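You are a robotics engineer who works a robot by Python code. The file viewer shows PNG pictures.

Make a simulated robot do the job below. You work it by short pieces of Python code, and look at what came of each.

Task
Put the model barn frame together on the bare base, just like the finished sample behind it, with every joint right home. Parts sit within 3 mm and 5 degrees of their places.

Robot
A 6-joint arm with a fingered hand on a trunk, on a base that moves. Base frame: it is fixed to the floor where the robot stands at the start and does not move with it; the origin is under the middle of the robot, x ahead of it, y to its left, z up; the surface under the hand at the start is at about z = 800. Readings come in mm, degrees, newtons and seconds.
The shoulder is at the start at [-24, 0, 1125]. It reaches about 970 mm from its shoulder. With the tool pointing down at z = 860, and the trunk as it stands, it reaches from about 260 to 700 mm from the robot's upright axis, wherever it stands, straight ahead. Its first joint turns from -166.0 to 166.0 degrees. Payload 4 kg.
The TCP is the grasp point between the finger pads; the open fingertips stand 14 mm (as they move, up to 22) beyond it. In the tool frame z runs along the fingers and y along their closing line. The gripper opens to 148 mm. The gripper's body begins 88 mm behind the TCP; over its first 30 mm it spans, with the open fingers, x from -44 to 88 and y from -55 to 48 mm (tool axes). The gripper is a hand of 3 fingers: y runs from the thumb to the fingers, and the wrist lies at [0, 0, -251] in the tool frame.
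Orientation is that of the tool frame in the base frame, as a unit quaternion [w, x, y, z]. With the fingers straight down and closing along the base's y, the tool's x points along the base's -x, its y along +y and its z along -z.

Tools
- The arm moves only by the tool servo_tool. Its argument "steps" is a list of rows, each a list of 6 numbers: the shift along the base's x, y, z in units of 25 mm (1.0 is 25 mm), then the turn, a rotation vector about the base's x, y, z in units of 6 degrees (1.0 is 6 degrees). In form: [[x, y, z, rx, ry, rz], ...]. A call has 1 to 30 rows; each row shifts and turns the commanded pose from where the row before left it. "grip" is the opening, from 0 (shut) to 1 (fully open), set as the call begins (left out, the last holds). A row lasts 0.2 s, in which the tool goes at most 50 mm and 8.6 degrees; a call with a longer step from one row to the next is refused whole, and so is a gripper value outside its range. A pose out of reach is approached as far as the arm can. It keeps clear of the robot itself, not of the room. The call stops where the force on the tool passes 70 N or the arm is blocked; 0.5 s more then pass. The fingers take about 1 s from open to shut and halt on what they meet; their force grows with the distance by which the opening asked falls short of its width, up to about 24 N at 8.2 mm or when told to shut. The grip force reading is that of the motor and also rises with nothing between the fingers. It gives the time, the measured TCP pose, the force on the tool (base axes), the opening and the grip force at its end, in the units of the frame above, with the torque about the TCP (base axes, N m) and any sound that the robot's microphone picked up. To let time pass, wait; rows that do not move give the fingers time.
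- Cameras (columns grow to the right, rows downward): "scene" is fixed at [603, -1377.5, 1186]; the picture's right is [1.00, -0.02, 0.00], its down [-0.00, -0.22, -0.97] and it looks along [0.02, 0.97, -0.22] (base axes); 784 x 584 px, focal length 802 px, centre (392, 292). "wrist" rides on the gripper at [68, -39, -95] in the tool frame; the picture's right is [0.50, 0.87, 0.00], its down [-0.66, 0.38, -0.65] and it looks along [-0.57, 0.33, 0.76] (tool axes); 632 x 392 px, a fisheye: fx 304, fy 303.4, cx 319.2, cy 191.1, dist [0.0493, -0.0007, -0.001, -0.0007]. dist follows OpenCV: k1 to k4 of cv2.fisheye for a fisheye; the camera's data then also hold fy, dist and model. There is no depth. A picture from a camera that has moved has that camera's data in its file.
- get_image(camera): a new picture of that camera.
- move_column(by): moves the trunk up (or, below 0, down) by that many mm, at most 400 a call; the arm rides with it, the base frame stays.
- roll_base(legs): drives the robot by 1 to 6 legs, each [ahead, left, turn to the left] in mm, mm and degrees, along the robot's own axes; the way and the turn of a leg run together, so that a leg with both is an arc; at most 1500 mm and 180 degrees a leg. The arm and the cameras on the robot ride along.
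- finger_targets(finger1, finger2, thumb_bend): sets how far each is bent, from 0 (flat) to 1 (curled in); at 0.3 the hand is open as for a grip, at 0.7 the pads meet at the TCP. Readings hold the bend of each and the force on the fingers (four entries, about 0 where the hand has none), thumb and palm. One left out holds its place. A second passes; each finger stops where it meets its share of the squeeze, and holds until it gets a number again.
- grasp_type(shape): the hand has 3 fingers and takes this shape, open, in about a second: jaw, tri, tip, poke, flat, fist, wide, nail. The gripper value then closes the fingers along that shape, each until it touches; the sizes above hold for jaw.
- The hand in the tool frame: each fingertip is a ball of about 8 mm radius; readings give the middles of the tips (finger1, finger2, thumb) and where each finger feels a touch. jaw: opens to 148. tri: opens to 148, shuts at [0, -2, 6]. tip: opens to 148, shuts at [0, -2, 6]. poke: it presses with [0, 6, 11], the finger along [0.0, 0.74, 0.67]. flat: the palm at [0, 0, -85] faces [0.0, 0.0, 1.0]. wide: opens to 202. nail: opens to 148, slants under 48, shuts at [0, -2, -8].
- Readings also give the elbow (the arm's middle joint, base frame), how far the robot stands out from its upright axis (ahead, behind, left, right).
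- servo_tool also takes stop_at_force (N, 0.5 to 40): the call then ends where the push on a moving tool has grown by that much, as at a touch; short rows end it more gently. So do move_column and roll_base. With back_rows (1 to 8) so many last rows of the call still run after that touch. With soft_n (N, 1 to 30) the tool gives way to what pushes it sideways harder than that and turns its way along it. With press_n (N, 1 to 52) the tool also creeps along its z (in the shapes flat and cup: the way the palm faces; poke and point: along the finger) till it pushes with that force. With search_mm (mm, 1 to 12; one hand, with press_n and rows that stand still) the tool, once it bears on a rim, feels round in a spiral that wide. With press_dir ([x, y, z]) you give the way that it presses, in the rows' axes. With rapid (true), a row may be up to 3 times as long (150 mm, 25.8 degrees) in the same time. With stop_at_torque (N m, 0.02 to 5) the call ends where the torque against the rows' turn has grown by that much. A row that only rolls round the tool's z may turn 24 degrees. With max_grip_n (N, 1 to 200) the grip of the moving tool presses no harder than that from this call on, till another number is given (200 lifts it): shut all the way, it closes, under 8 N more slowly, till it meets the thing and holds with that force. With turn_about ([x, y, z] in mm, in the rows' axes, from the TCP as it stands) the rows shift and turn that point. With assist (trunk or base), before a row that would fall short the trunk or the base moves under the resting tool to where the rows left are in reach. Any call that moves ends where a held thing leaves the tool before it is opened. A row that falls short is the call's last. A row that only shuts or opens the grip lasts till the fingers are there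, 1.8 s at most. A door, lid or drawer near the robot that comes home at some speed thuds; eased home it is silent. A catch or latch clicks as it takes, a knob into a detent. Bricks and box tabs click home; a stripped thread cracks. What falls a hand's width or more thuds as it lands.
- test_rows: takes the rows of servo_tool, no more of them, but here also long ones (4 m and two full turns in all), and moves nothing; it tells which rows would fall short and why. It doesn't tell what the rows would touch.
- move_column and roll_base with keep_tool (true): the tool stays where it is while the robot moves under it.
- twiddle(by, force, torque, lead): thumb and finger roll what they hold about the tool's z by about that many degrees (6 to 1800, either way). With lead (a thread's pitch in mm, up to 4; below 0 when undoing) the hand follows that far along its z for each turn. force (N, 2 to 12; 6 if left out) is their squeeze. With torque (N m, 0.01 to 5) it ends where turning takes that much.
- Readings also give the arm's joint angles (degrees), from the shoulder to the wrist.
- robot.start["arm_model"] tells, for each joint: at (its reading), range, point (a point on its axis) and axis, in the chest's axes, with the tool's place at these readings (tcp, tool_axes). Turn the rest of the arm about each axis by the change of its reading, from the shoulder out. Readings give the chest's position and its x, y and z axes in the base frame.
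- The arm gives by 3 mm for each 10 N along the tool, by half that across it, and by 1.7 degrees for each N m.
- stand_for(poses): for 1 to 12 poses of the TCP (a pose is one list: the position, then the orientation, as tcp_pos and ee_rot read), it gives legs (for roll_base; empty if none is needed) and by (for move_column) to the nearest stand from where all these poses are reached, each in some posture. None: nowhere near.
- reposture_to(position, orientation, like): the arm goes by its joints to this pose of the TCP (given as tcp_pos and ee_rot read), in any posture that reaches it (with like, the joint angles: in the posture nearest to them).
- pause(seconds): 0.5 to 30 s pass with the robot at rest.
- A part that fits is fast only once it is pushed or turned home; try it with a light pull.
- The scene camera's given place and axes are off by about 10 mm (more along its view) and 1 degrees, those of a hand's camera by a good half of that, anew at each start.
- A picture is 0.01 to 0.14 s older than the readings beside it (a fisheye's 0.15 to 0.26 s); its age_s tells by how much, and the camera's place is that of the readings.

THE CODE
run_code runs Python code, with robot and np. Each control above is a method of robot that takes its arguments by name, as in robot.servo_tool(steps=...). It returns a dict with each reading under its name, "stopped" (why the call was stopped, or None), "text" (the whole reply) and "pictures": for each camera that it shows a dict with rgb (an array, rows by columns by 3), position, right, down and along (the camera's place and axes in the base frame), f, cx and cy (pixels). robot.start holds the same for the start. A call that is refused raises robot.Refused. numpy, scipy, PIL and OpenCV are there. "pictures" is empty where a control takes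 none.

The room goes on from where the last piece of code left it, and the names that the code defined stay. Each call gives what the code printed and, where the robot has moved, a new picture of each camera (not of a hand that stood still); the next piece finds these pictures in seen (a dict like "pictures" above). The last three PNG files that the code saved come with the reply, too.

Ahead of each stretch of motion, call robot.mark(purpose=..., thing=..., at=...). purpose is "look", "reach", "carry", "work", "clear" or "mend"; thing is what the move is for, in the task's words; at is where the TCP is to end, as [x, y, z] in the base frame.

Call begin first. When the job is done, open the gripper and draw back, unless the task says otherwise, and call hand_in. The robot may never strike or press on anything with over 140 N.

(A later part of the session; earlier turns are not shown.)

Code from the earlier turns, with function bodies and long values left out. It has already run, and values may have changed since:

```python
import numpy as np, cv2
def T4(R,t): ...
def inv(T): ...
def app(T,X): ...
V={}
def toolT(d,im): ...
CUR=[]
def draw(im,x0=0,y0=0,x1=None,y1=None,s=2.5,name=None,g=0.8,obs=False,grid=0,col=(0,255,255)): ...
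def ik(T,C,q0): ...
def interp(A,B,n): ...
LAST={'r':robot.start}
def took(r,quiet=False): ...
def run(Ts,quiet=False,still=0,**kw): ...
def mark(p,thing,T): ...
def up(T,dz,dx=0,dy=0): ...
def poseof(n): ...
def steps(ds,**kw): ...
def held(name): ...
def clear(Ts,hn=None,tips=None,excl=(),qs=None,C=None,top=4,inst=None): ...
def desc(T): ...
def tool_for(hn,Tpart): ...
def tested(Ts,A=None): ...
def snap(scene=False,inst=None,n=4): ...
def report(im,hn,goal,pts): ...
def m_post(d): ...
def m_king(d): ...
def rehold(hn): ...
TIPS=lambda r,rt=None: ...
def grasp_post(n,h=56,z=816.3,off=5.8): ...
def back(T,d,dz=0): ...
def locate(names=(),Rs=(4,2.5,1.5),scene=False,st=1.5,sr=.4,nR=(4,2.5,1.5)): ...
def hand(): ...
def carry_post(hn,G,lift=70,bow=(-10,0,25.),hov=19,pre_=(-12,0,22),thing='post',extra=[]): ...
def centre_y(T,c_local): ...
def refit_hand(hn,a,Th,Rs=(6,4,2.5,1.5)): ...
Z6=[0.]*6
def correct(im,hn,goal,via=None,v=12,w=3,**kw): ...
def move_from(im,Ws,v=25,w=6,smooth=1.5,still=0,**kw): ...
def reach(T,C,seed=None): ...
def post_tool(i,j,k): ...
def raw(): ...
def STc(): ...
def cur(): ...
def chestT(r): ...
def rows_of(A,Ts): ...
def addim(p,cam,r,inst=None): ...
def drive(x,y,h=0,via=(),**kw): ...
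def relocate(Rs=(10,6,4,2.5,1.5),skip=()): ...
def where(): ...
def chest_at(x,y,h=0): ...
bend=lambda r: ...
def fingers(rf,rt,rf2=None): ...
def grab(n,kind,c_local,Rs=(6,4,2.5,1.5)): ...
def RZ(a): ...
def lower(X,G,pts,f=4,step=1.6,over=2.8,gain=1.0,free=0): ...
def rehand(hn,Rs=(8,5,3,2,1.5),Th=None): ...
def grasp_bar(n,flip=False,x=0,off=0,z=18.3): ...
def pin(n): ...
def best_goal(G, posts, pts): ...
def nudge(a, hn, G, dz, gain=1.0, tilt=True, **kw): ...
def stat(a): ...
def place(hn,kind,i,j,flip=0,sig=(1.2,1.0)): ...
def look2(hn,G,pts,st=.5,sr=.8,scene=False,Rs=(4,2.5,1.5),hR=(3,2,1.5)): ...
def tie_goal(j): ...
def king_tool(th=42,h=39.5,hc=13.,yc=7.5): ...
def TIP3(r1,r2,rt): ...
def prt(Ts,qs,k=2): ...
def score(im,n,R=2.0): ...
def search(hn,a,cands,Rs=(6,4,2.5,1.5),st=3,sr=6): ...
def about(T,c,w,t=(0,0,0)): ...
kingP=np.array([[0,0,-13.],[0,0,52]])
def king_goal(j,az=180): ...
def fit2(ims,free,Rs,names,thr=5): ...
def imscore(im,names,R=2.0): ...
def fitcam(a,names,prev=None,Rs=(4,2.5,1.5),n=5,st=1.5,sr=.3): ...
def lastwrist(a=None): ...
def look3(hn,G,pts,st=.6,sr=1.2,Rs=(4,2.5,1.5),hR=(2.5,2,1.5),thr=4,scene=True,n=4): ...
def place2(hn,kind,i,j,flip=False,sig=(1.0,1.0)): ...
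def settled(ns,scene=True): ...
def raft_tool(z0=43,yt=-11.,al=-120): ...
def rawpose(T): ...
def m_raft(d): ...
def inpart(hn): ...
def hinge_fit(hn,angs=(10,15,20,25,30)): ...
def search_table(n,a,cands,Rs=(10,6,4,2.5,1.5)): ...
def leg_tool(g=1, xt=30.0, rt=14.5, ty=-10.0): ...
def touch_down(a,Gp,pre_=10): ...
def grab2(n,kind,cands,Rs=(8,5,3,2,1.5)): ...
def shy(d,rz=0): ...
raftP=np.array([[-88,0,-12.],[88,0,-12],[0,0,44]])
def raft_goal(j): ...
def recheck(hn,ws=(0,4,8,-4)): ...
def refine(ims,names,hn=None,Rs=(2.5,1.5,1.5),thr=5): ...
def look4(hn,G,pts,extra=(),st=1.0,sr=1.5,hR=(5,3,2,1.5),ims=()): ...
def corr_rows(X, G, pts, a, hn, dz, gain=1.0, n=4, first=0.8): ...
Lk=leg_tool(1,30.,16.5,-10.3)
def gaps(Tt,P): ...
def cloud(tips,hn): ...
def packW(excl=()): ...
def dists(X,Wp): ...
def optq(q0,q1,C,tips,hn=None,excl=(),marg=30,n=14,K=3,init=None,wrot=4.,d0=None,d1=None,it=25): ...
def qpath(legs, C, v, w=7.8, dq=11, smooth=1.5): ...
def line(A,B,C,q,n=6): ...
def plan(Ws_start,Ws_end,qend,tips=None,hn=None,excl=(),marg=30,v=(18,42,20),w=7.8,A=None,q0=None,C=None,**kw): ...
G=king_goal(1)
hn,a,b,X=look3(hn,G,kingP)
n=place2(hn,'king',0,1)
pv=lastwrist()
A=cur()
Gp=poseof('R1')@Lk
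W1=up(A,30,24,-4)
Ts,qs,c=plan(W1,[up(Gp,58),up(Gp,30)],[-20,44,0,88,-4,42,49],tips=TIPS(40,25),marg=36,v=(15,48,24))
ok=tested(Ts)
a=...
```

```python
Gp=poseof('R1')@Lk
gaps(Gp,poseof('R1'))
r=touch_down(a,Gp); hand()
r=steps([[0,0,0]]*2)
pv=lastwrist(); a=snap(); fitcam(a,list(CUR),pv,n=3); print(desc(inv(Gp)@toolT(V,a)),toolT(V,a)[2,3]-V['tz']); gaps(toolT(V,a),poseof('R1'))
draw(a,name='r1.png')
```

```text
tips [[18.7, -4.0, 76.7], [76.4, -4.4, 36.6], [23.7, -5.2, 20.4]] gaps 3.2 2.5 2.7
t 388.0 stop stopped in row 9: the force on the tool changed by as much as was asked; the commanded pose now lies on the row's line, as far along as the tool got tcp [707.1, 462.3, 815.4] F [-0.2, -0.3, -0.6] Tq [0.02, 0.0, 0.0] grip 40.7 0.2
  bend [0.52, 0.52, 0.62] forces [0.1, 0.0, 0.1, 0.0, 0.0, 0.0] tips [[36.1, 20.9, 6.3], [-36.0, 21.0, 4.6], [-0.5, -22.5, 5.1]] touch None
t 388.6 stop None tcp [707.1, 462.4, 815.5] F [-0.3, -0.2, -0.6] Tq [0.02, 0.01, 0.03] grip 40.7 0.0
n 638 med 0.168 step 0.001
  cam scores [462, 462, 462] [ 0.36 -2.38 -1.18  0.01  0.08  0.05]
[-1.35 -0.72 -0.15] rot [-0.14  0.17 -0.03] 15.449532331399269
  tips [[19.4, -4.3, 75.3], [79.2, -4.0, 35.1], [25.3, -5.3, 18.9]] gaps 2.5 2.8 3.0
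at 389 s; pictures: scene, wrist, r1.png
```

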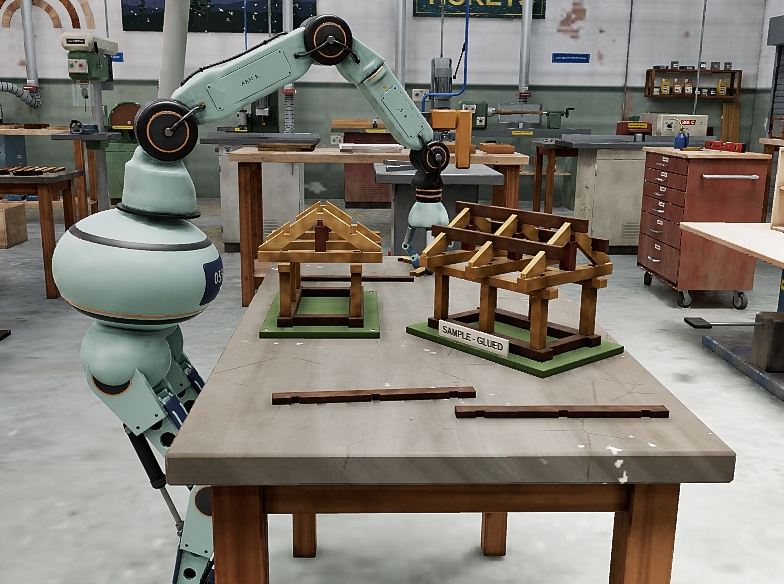

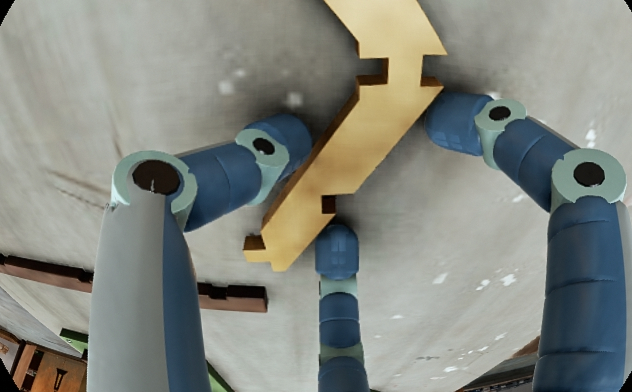

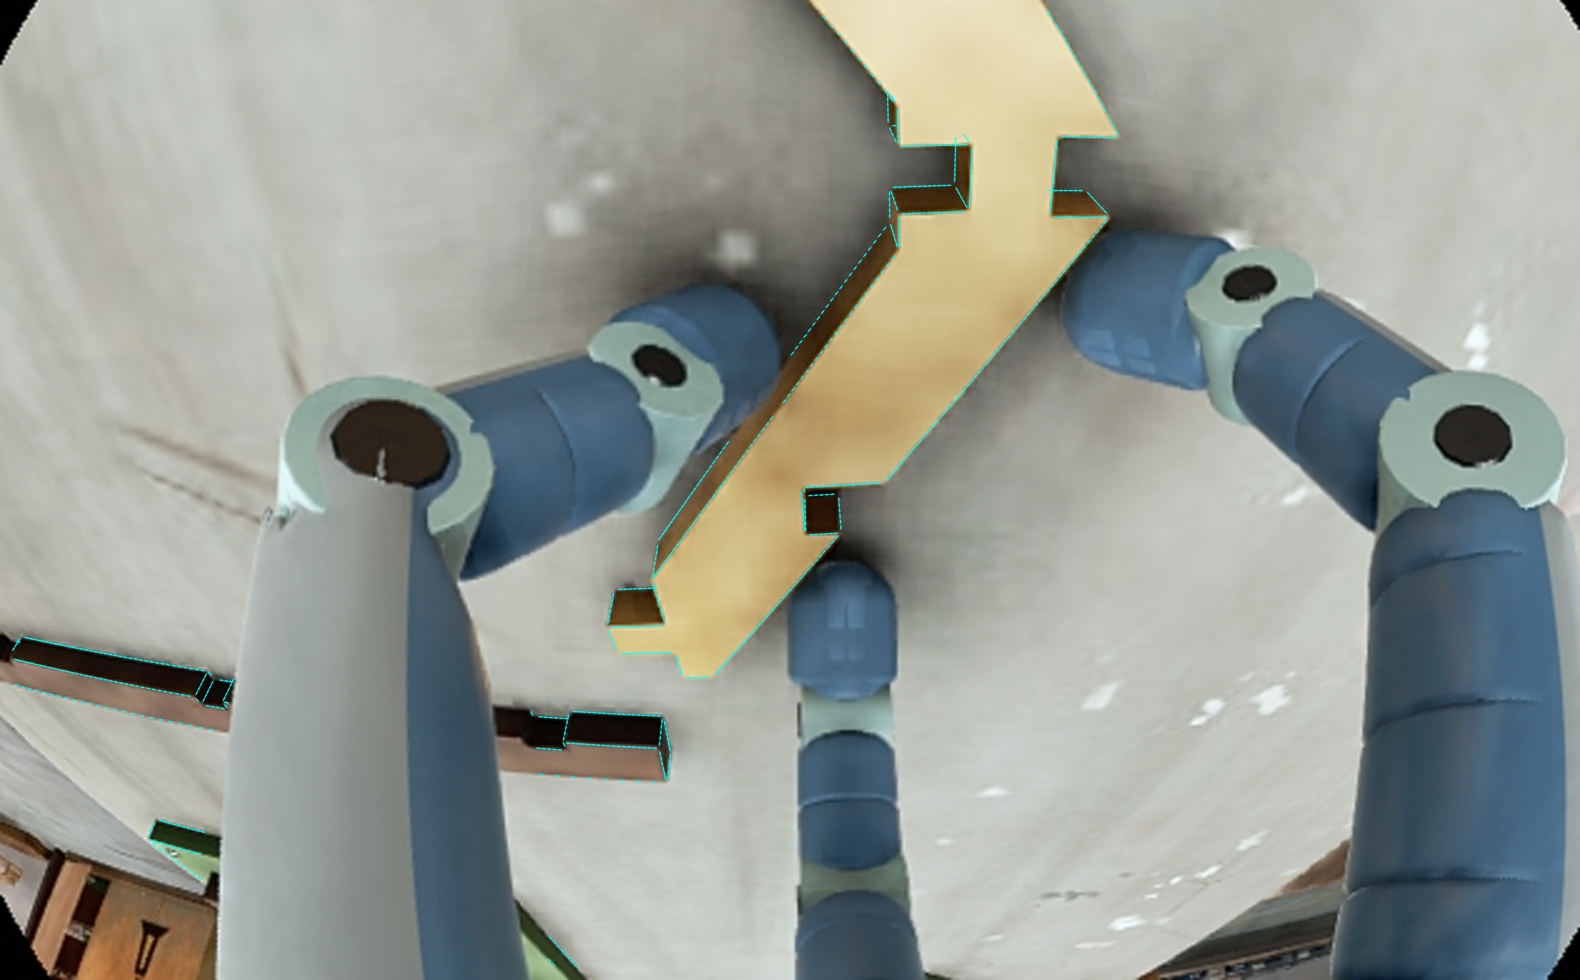

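```python
fingers(35.5,13.5)
hn,a=grab2('R1','raft',[lambda T:T]+[ (lambda T,w=w,d=d: T4(np.eye(3),[0,d,0])@about(T,[42,0,47],np.array([.83,0,-.56])*w)) for w in (0,5,-5) for d in (2,-2)])
draw(a,name='r1.png')
```

```text
t 389.7 stop None tcp [707.2, 462.4, 815.5] F [-0.1, -0.3, 0.2] Tq [0.03, -0.05, 0.01] grip 30.1 9.5
  bend [0.55, 0.55, 0.67] forces [4.5, 4.6, 0.0, 0.0, 9.0, 0.1] tips [[31.0, 20.1, 6.1], [-31.2, 18.7, 6.3], [-0.7, -14.0, 6.4]] touch [[30.7, 13.6, 7.2], [-30.5, 13.2, 6.1], [-0.1, -9.0, 6.6]]
n 251 med 0.13 step 0.001
  cam scores [208, 208] [ 0.61 -2.62 -1.61 -0.    0.08 -0.02]
  scores [244, 242, 242, 241, 49, 45, 30]
n 343 med 0.169 step 0.002
  shifted [1.32 0.11 2.44] rot [ 0.33 -0.26 -0.42] z 15.861354754440185
  tips in part [[21.8, -4.5, 69.4], [72.3, -3.9, 33.1], [28.7, -4.2, 23.3]] touch [[18.4, -3.4, 63.8], [68.7, -4.1, 28.9], [31.0, -4.0, 27.8]]
at 390 s; pictures: scene, wrist, r1.png
```

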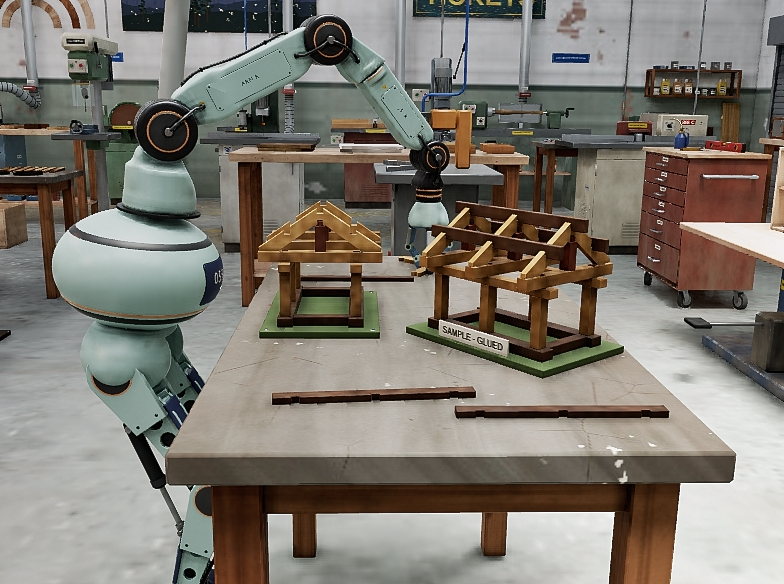

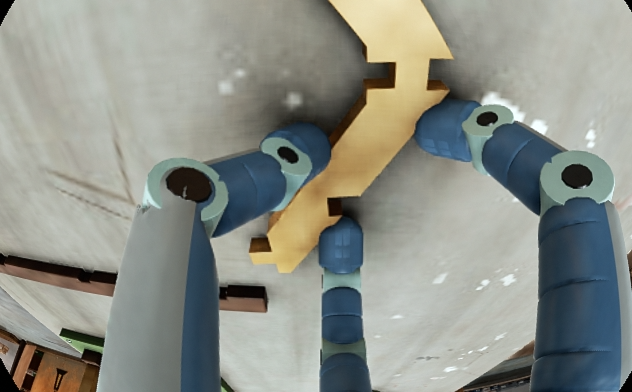

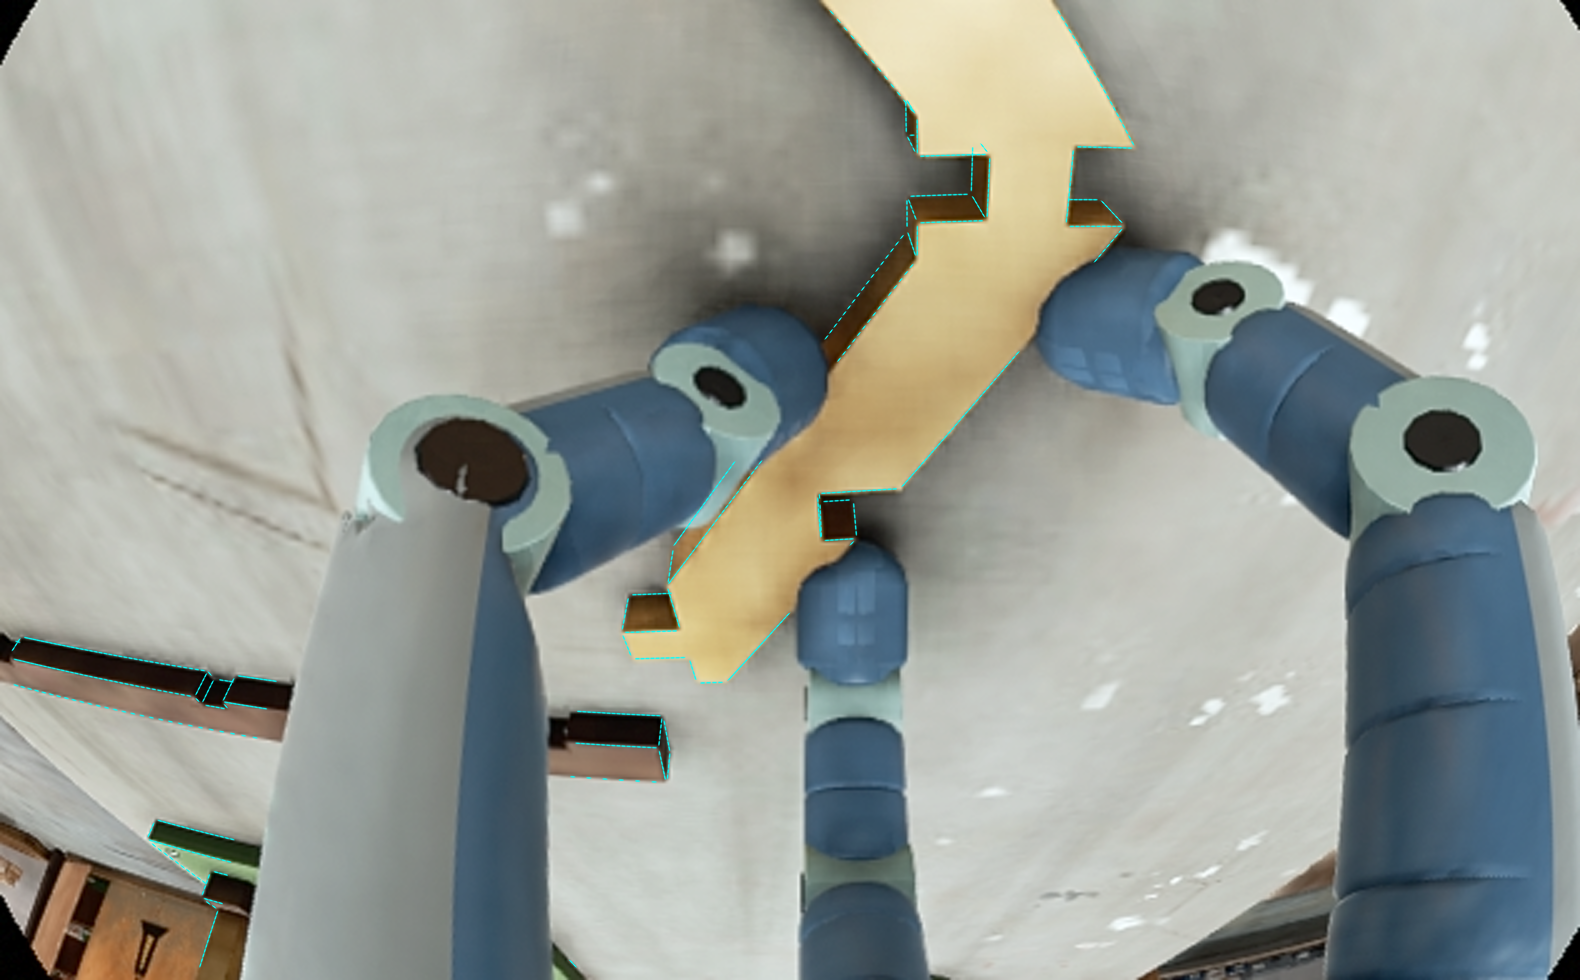

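```python
G=raft_goal(1)
mark('carry','rafter pair',tool_for(hn,G))
r=steps([[0,0,2],[0,0,4],[0,0,7],[0,0,10],[0,0,12],[0,0,10],[0,0,0],[0,0,0]]); hand()
hn,a=recheck(hn)
draw(a,name='r1.png')
Tg=tool_for(hn,G); A=cur(); C=chestT(LAST['r']); Hv=up(Tg,29,-3,9)
qg,e=ik(Hv,C,[-29,37,0,139,114,-89,39]); print(qg.round(),e)
Ts,qs,c=plan(up(A,1),[up(Tg,38,0,32),Hv],qg,hn=hn,excl=[hn],marg=34,v=(14,40,14),w=6.8); ok=tested(Ts); prt(Ts,qs)
```

```text
t 391.4 stop None tcp [706.6, 462.7, 861.0] F [0.0, -0.1, 0.1] Tq [-0.03, 0.01, 0.0] grip 30.1 9.3
  bend [0.55, 0.55, 0.67] forces [4.4, 5.0, 0.0, 0.1, 9.2, 0.0] tips [[30.9, 18.6, 7.3], [-29.9, 19.0, 6.2], [-0.7, -14.0, 6.4]] touch [[31.3, 13.9, 5.8], [-30.1, 12.6, 6.3], [-0.4, -8.6, 5.8]]
n 448 med 0.122 step 0.0
  cam scores [378, 378] [ 0.39 -2.55 -0.7  -0.08  0.12 -0.05]
  scores [226, 225, 223, 221]
n 369 med 0.255 step 0.002
  tips in part [[21.0, -3.6, 68.1], [71.4, -3.5, 34.1], [28.7, -4.1, 23.3]] touch [[18.1, -5.2, 64.4], [68.0, -3.5, 28.7], [31.5, -4.7, 28.0]]
  moved [ 0.05  0.04 -0.08] rot [-0.4  -0.01 -0.61]
[-28.  40.   0. 136. 115. -92.  39.] 1.6479712934732126e-12
  cost 20759 ends 40.7 27.5
  rows 24 min [-37.  21.   0.  89.  -2. -93.  21.] max [-13.  41.   0. 143. 117.  40.  47.] end [-28.  40.   0. 136. 115. -92.  39.]
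  clear: Bking01-th2 10.6 @21, Btie01-held 17.0 @21, Bking01-held 19.2 @21, Bpost11-held 29.1 @21, Bpost-11-held 32.0 @21, Btie01-th1 33.0 @21
  test: every row is in reach
[[ 705  456  861    2    3 -100  -19   41    0   89   -2   40   47]
 [ 680  421  873   18   13  -98  -14   32    0  108    8   21   40]
 [ 653  387  886   36   12  -92  -13   25    0  124   21    2   32]
 [ 628  358  896   51    0  -86  -15   21    0  135   37  -16   26]
 [ 605  331  906   58  -19  -79  -20   21    0  141   53  -31   23]
 [ 582  306  920   60  -39  -70  -27   22    0  143   68  -45   21]
 [ 559  286  938   57  -58  -59  -32   24    0  143   82  -57   21]
 [ 534  266  958   50  -74  -46  -36   27    0  141   94  -67   23]
 [ 510  245  977   39  -86  -32  -37   31    0  139  104  -77   27]
 [ 486  221  993   25  -95  -18  -35   35    0  137  111  -85   31]
 [ 462  198 1009    9 -100   -3  -32   38    0  135  117  -92   35]
 [ 453  175 1006    5 -100    1  -28   40    0  136  116  -92   39]]
at 391 s; pictures: scene, wrist, r1.png
```

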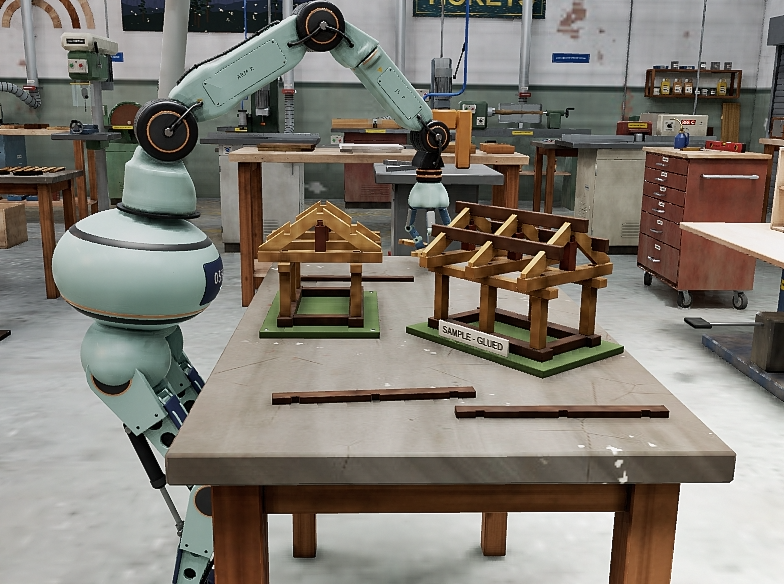

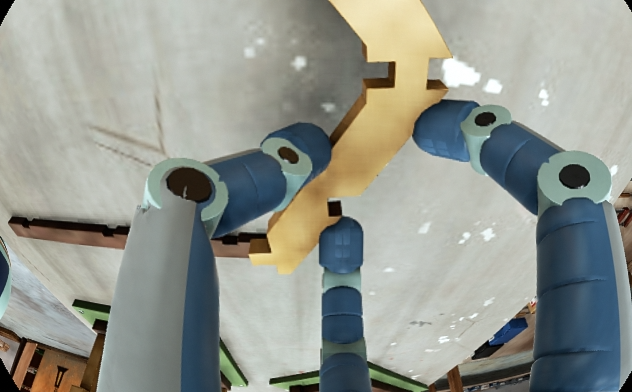

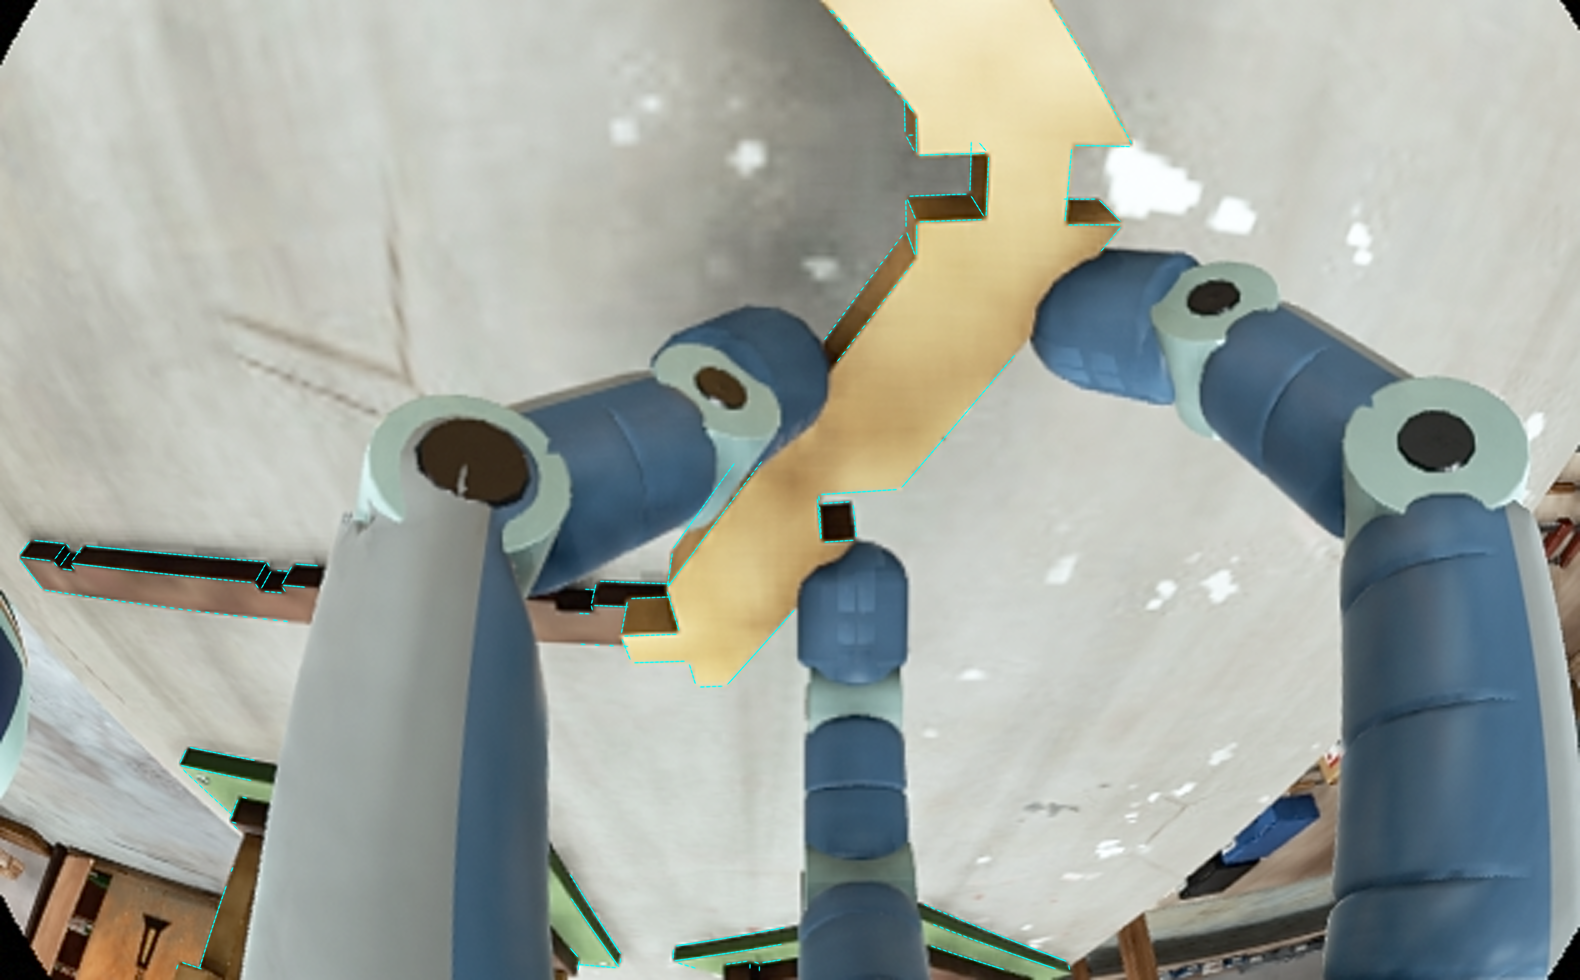

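```python
r=run(Ts,still=2); hand()
Hprev=held(hn).copy(); hn=rehold(hn); pv=lastwrist(); a,b=snap(True); fitcam(a,[m for m in CUR if m!=hn],pv,n=4)
H=search(hn,a,[about(Hprev,[42,0,47],np.array([.83,0,-.56])*w) for w in (0,-3,3)],Rs=(8,5,3,2,1.5)); inpart(hn); print('  moved',desc(inv(Hprev)@H))
X=report(a,hn,G,raftP)
B=up(G,15.5)@inv(held(hn)); clear(interp(toolT(V,a),B,5),hn,excl=[hn],top=5); clear([tool_for(hn,G)],excl=[hn],top=3)
draw(a,name='r1.png')
```

```text
t 396.8 stop None tcp [448.9, 172.0, 1005.2] F [-0.4, 0.1, 0.2] Tq [0.0, 0.04, 0.02] grip 29.8 9.5
  bend [0.55, 0.56, 0.67] forces [4.3, 5.0, 0.0, 0.0, 9.8, 0.0] tips [[30.1, 19.2, 6.8], [-29.1, 18.6, 5.9], [-0.7, -14.0, 6.4]] touch [[30.2, 13.2, 6.9], [-28.7, 13.3, 6.0], [0.3, -9.7, 5.4]]
n 930 med 0.389 step 0.005
  cam scores [439, 110, 110, 100] [-0.18  2.2   0.07  0.12  0.03  0.17]
  scores [238, 238, 237]
n 377 med 0.302 step 0.008
  tips in part [[22.2, -4.8, 68.2], [70.8, -4.3, 34.4], [29.0, -4.4, 23.4]] touch [[18.7, -4.7, 63.3], [67.5, -4.2, 30.2], [30.6, -5.4, 27.5]]
  moved [-0.33  0.03 -0.04] rot [-0.57  0.14  0.06]
  rel [  6.62 -10.1   30.38] rot [-0.68  0.23  0.04]  pts [[6.57, -10.31, 30.73], [6.57, -10.18, 30.02], [6.79, -9.58, 30.37]]
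  clear: Bking01-th1 3.3 @4, Btie01-held 3.5 @4, Bking01-held 7.6 @4, Btie01-th1 17.2 @4, Bpost-11-held 21.2 @4
  clear: Btie01-th1 2.9 @0, Bking01-th1 3.3 @0, Bpost-11-th2 30.2 @0
at 397 s; pictures: scene, wrist, r1.png
```

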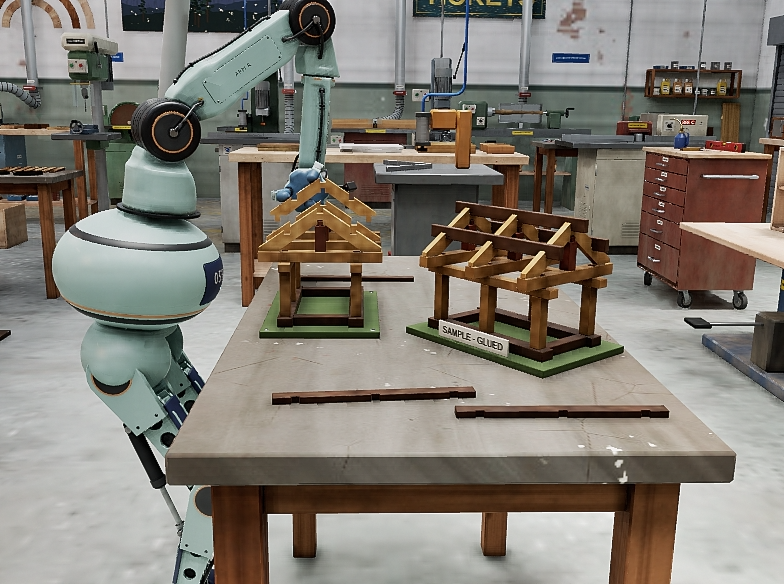

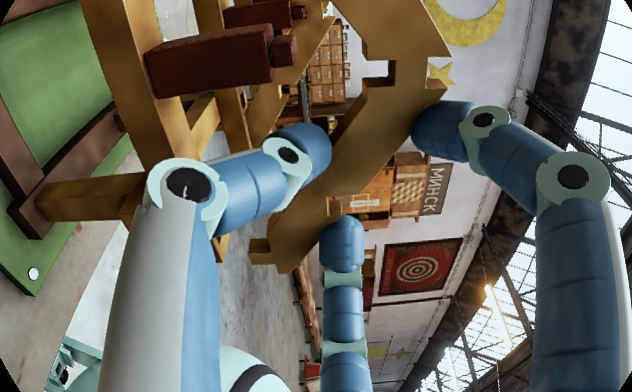

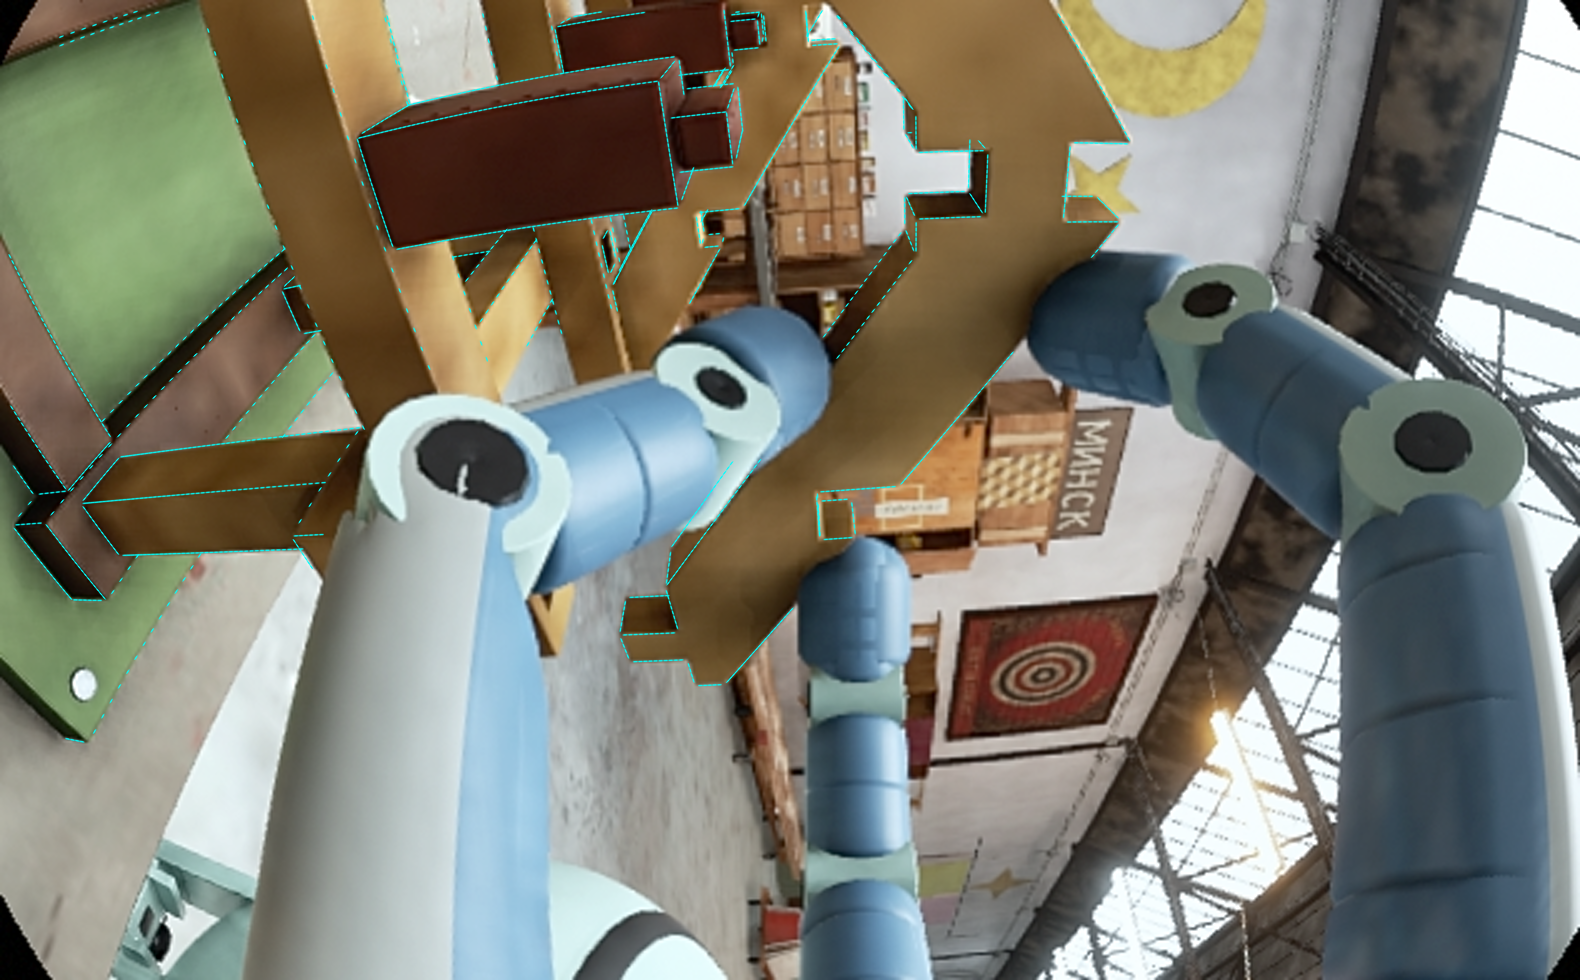

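```python
r=nudge(a,hn,G,15.5)
hn,a,b,X=look4(hn,G,raftP)
draw(a,120,0,480,330,s=4,name='r1.png'); draw(b,240,170,400,290,s=8,name='r1s.png')
```

```text
t 398.1 stop None tcp [457.1, 163.1, 990.8] F [0.2, 0.0, -0.6] Tq [-0.04, 0.02, 0.0] grip 29.8 9.7
n 871 med 0.299 step 0.006
  cam scores [469, 468, 404] [ 0.44  2.3  -0.37  0.12 -0.02  0.19]
n 372 med 0.286 step 0.003
n 423 med 0.291 step 0.006
  rel [-1.25 -0.43 16.14] rot [-0.06  0.17 -0.17]  pts [[-1.29, -0.19, 16.41], [-1.29, -0.7, 15.87], [-1.12, -0.38, 16.14]]
  moved in hand [ 0.    0.15 -0.  ] rot [ 0.15 -0.01 -0.09]
at 398 s; pictures: scene, wrist, r1.png, r1s.png
```

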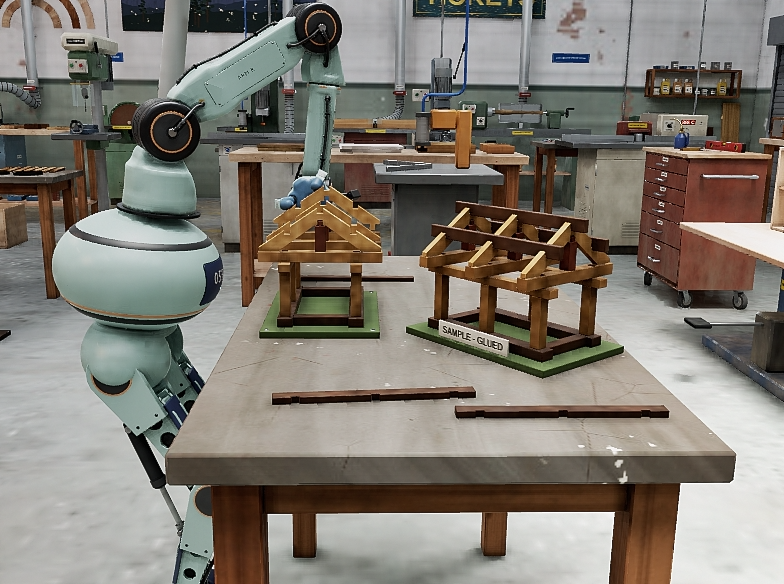

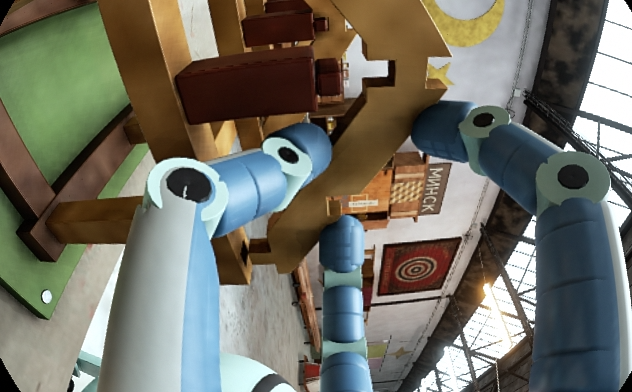

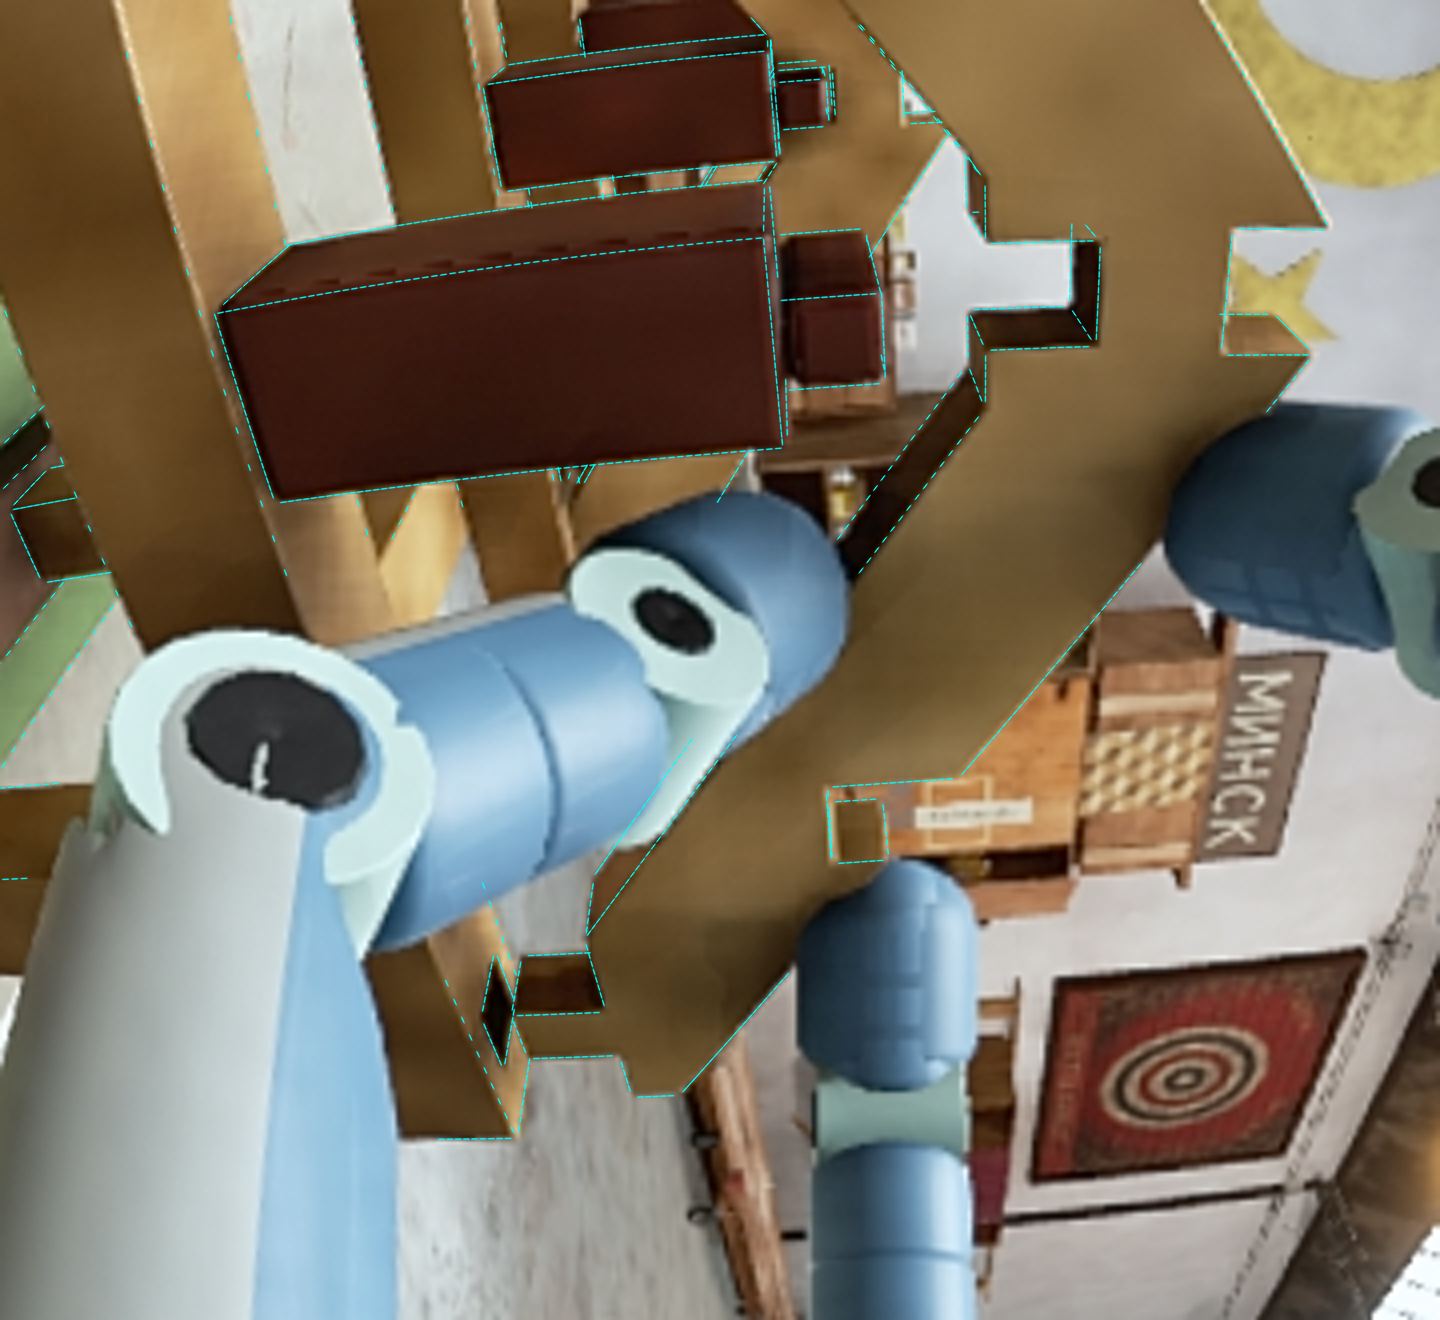

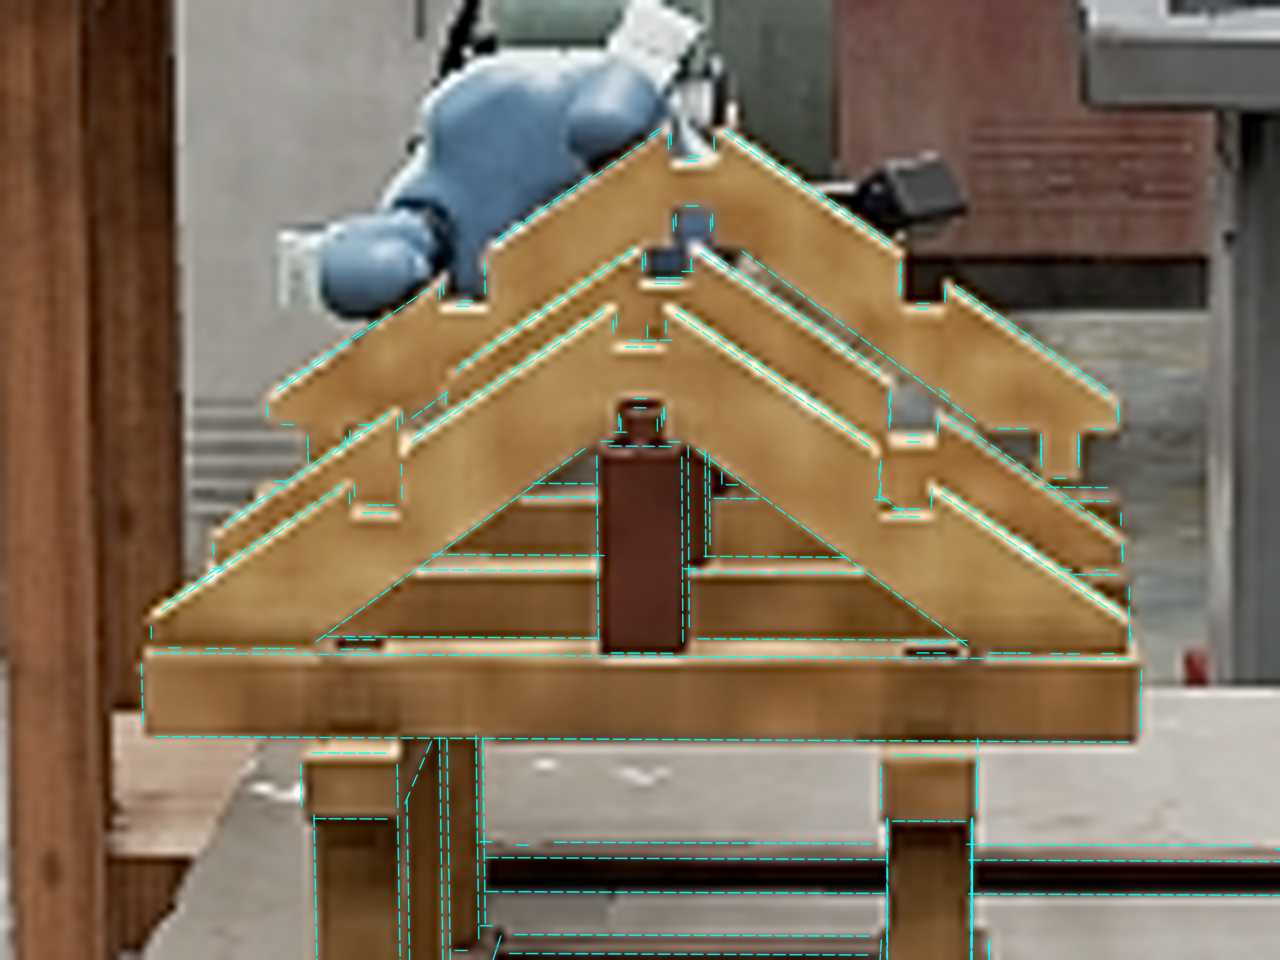

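```python
rows=corr_rows(X,G,raftP,a,hn,9,n=4,gain=.9)
r=took(robot.servo_tool(steps=rows+[Z6]*2,stop_at_force=2.5)); hand()
hn,a,b,X=look4(hn,G,raftP)
draw(a,120,0,480,330,s=4,name='r1.png'); draw(b,240,170,400,290,s=8,name='r1s.png')
```

```text
t 399.7 stop None tcp [456.4, 162.2, 982.3] F [-0.6, -0.1, 0.0] Tq [-0.01, 0.0, 0.02] grip 29.8 9.5
  bend [0.55, 0.56, 0.67] forces [4.3, 5.0, 0.0, 0.1, 9.3, 0.0] tips [[30.1, 19.2, 6.8], [-29.1, 18.6, 5.9], [-0.7, -14.0, 6.4]] touch [[30.2, 13.5, 7.3], [-29.6, 13.5, 5.9], [0.1, -8.4, 6.4]]
n 916 med 0.308 step 0.001
  cam scores [493, 493, 452] [0.38 2.63 0.5  0.17 0.07 0.23]
n 351 med 0.311 step 0.026
n 391 med 0.352 step 0.069
  rel [-0.16  1.01  7.75] rot [-0.15 -0.22 -0.45]  pts [[-0.11, 1.67, 7.42], [-0.12, 0.3, 8.09], [-0.33, 1.13, 7.75]]
  moved in hand [-0.06  0.32  0.15] rot [-0.07  0.15 -0.34]
at 400 s; pictures: scene, wrist, r1.png, r1s.png
```

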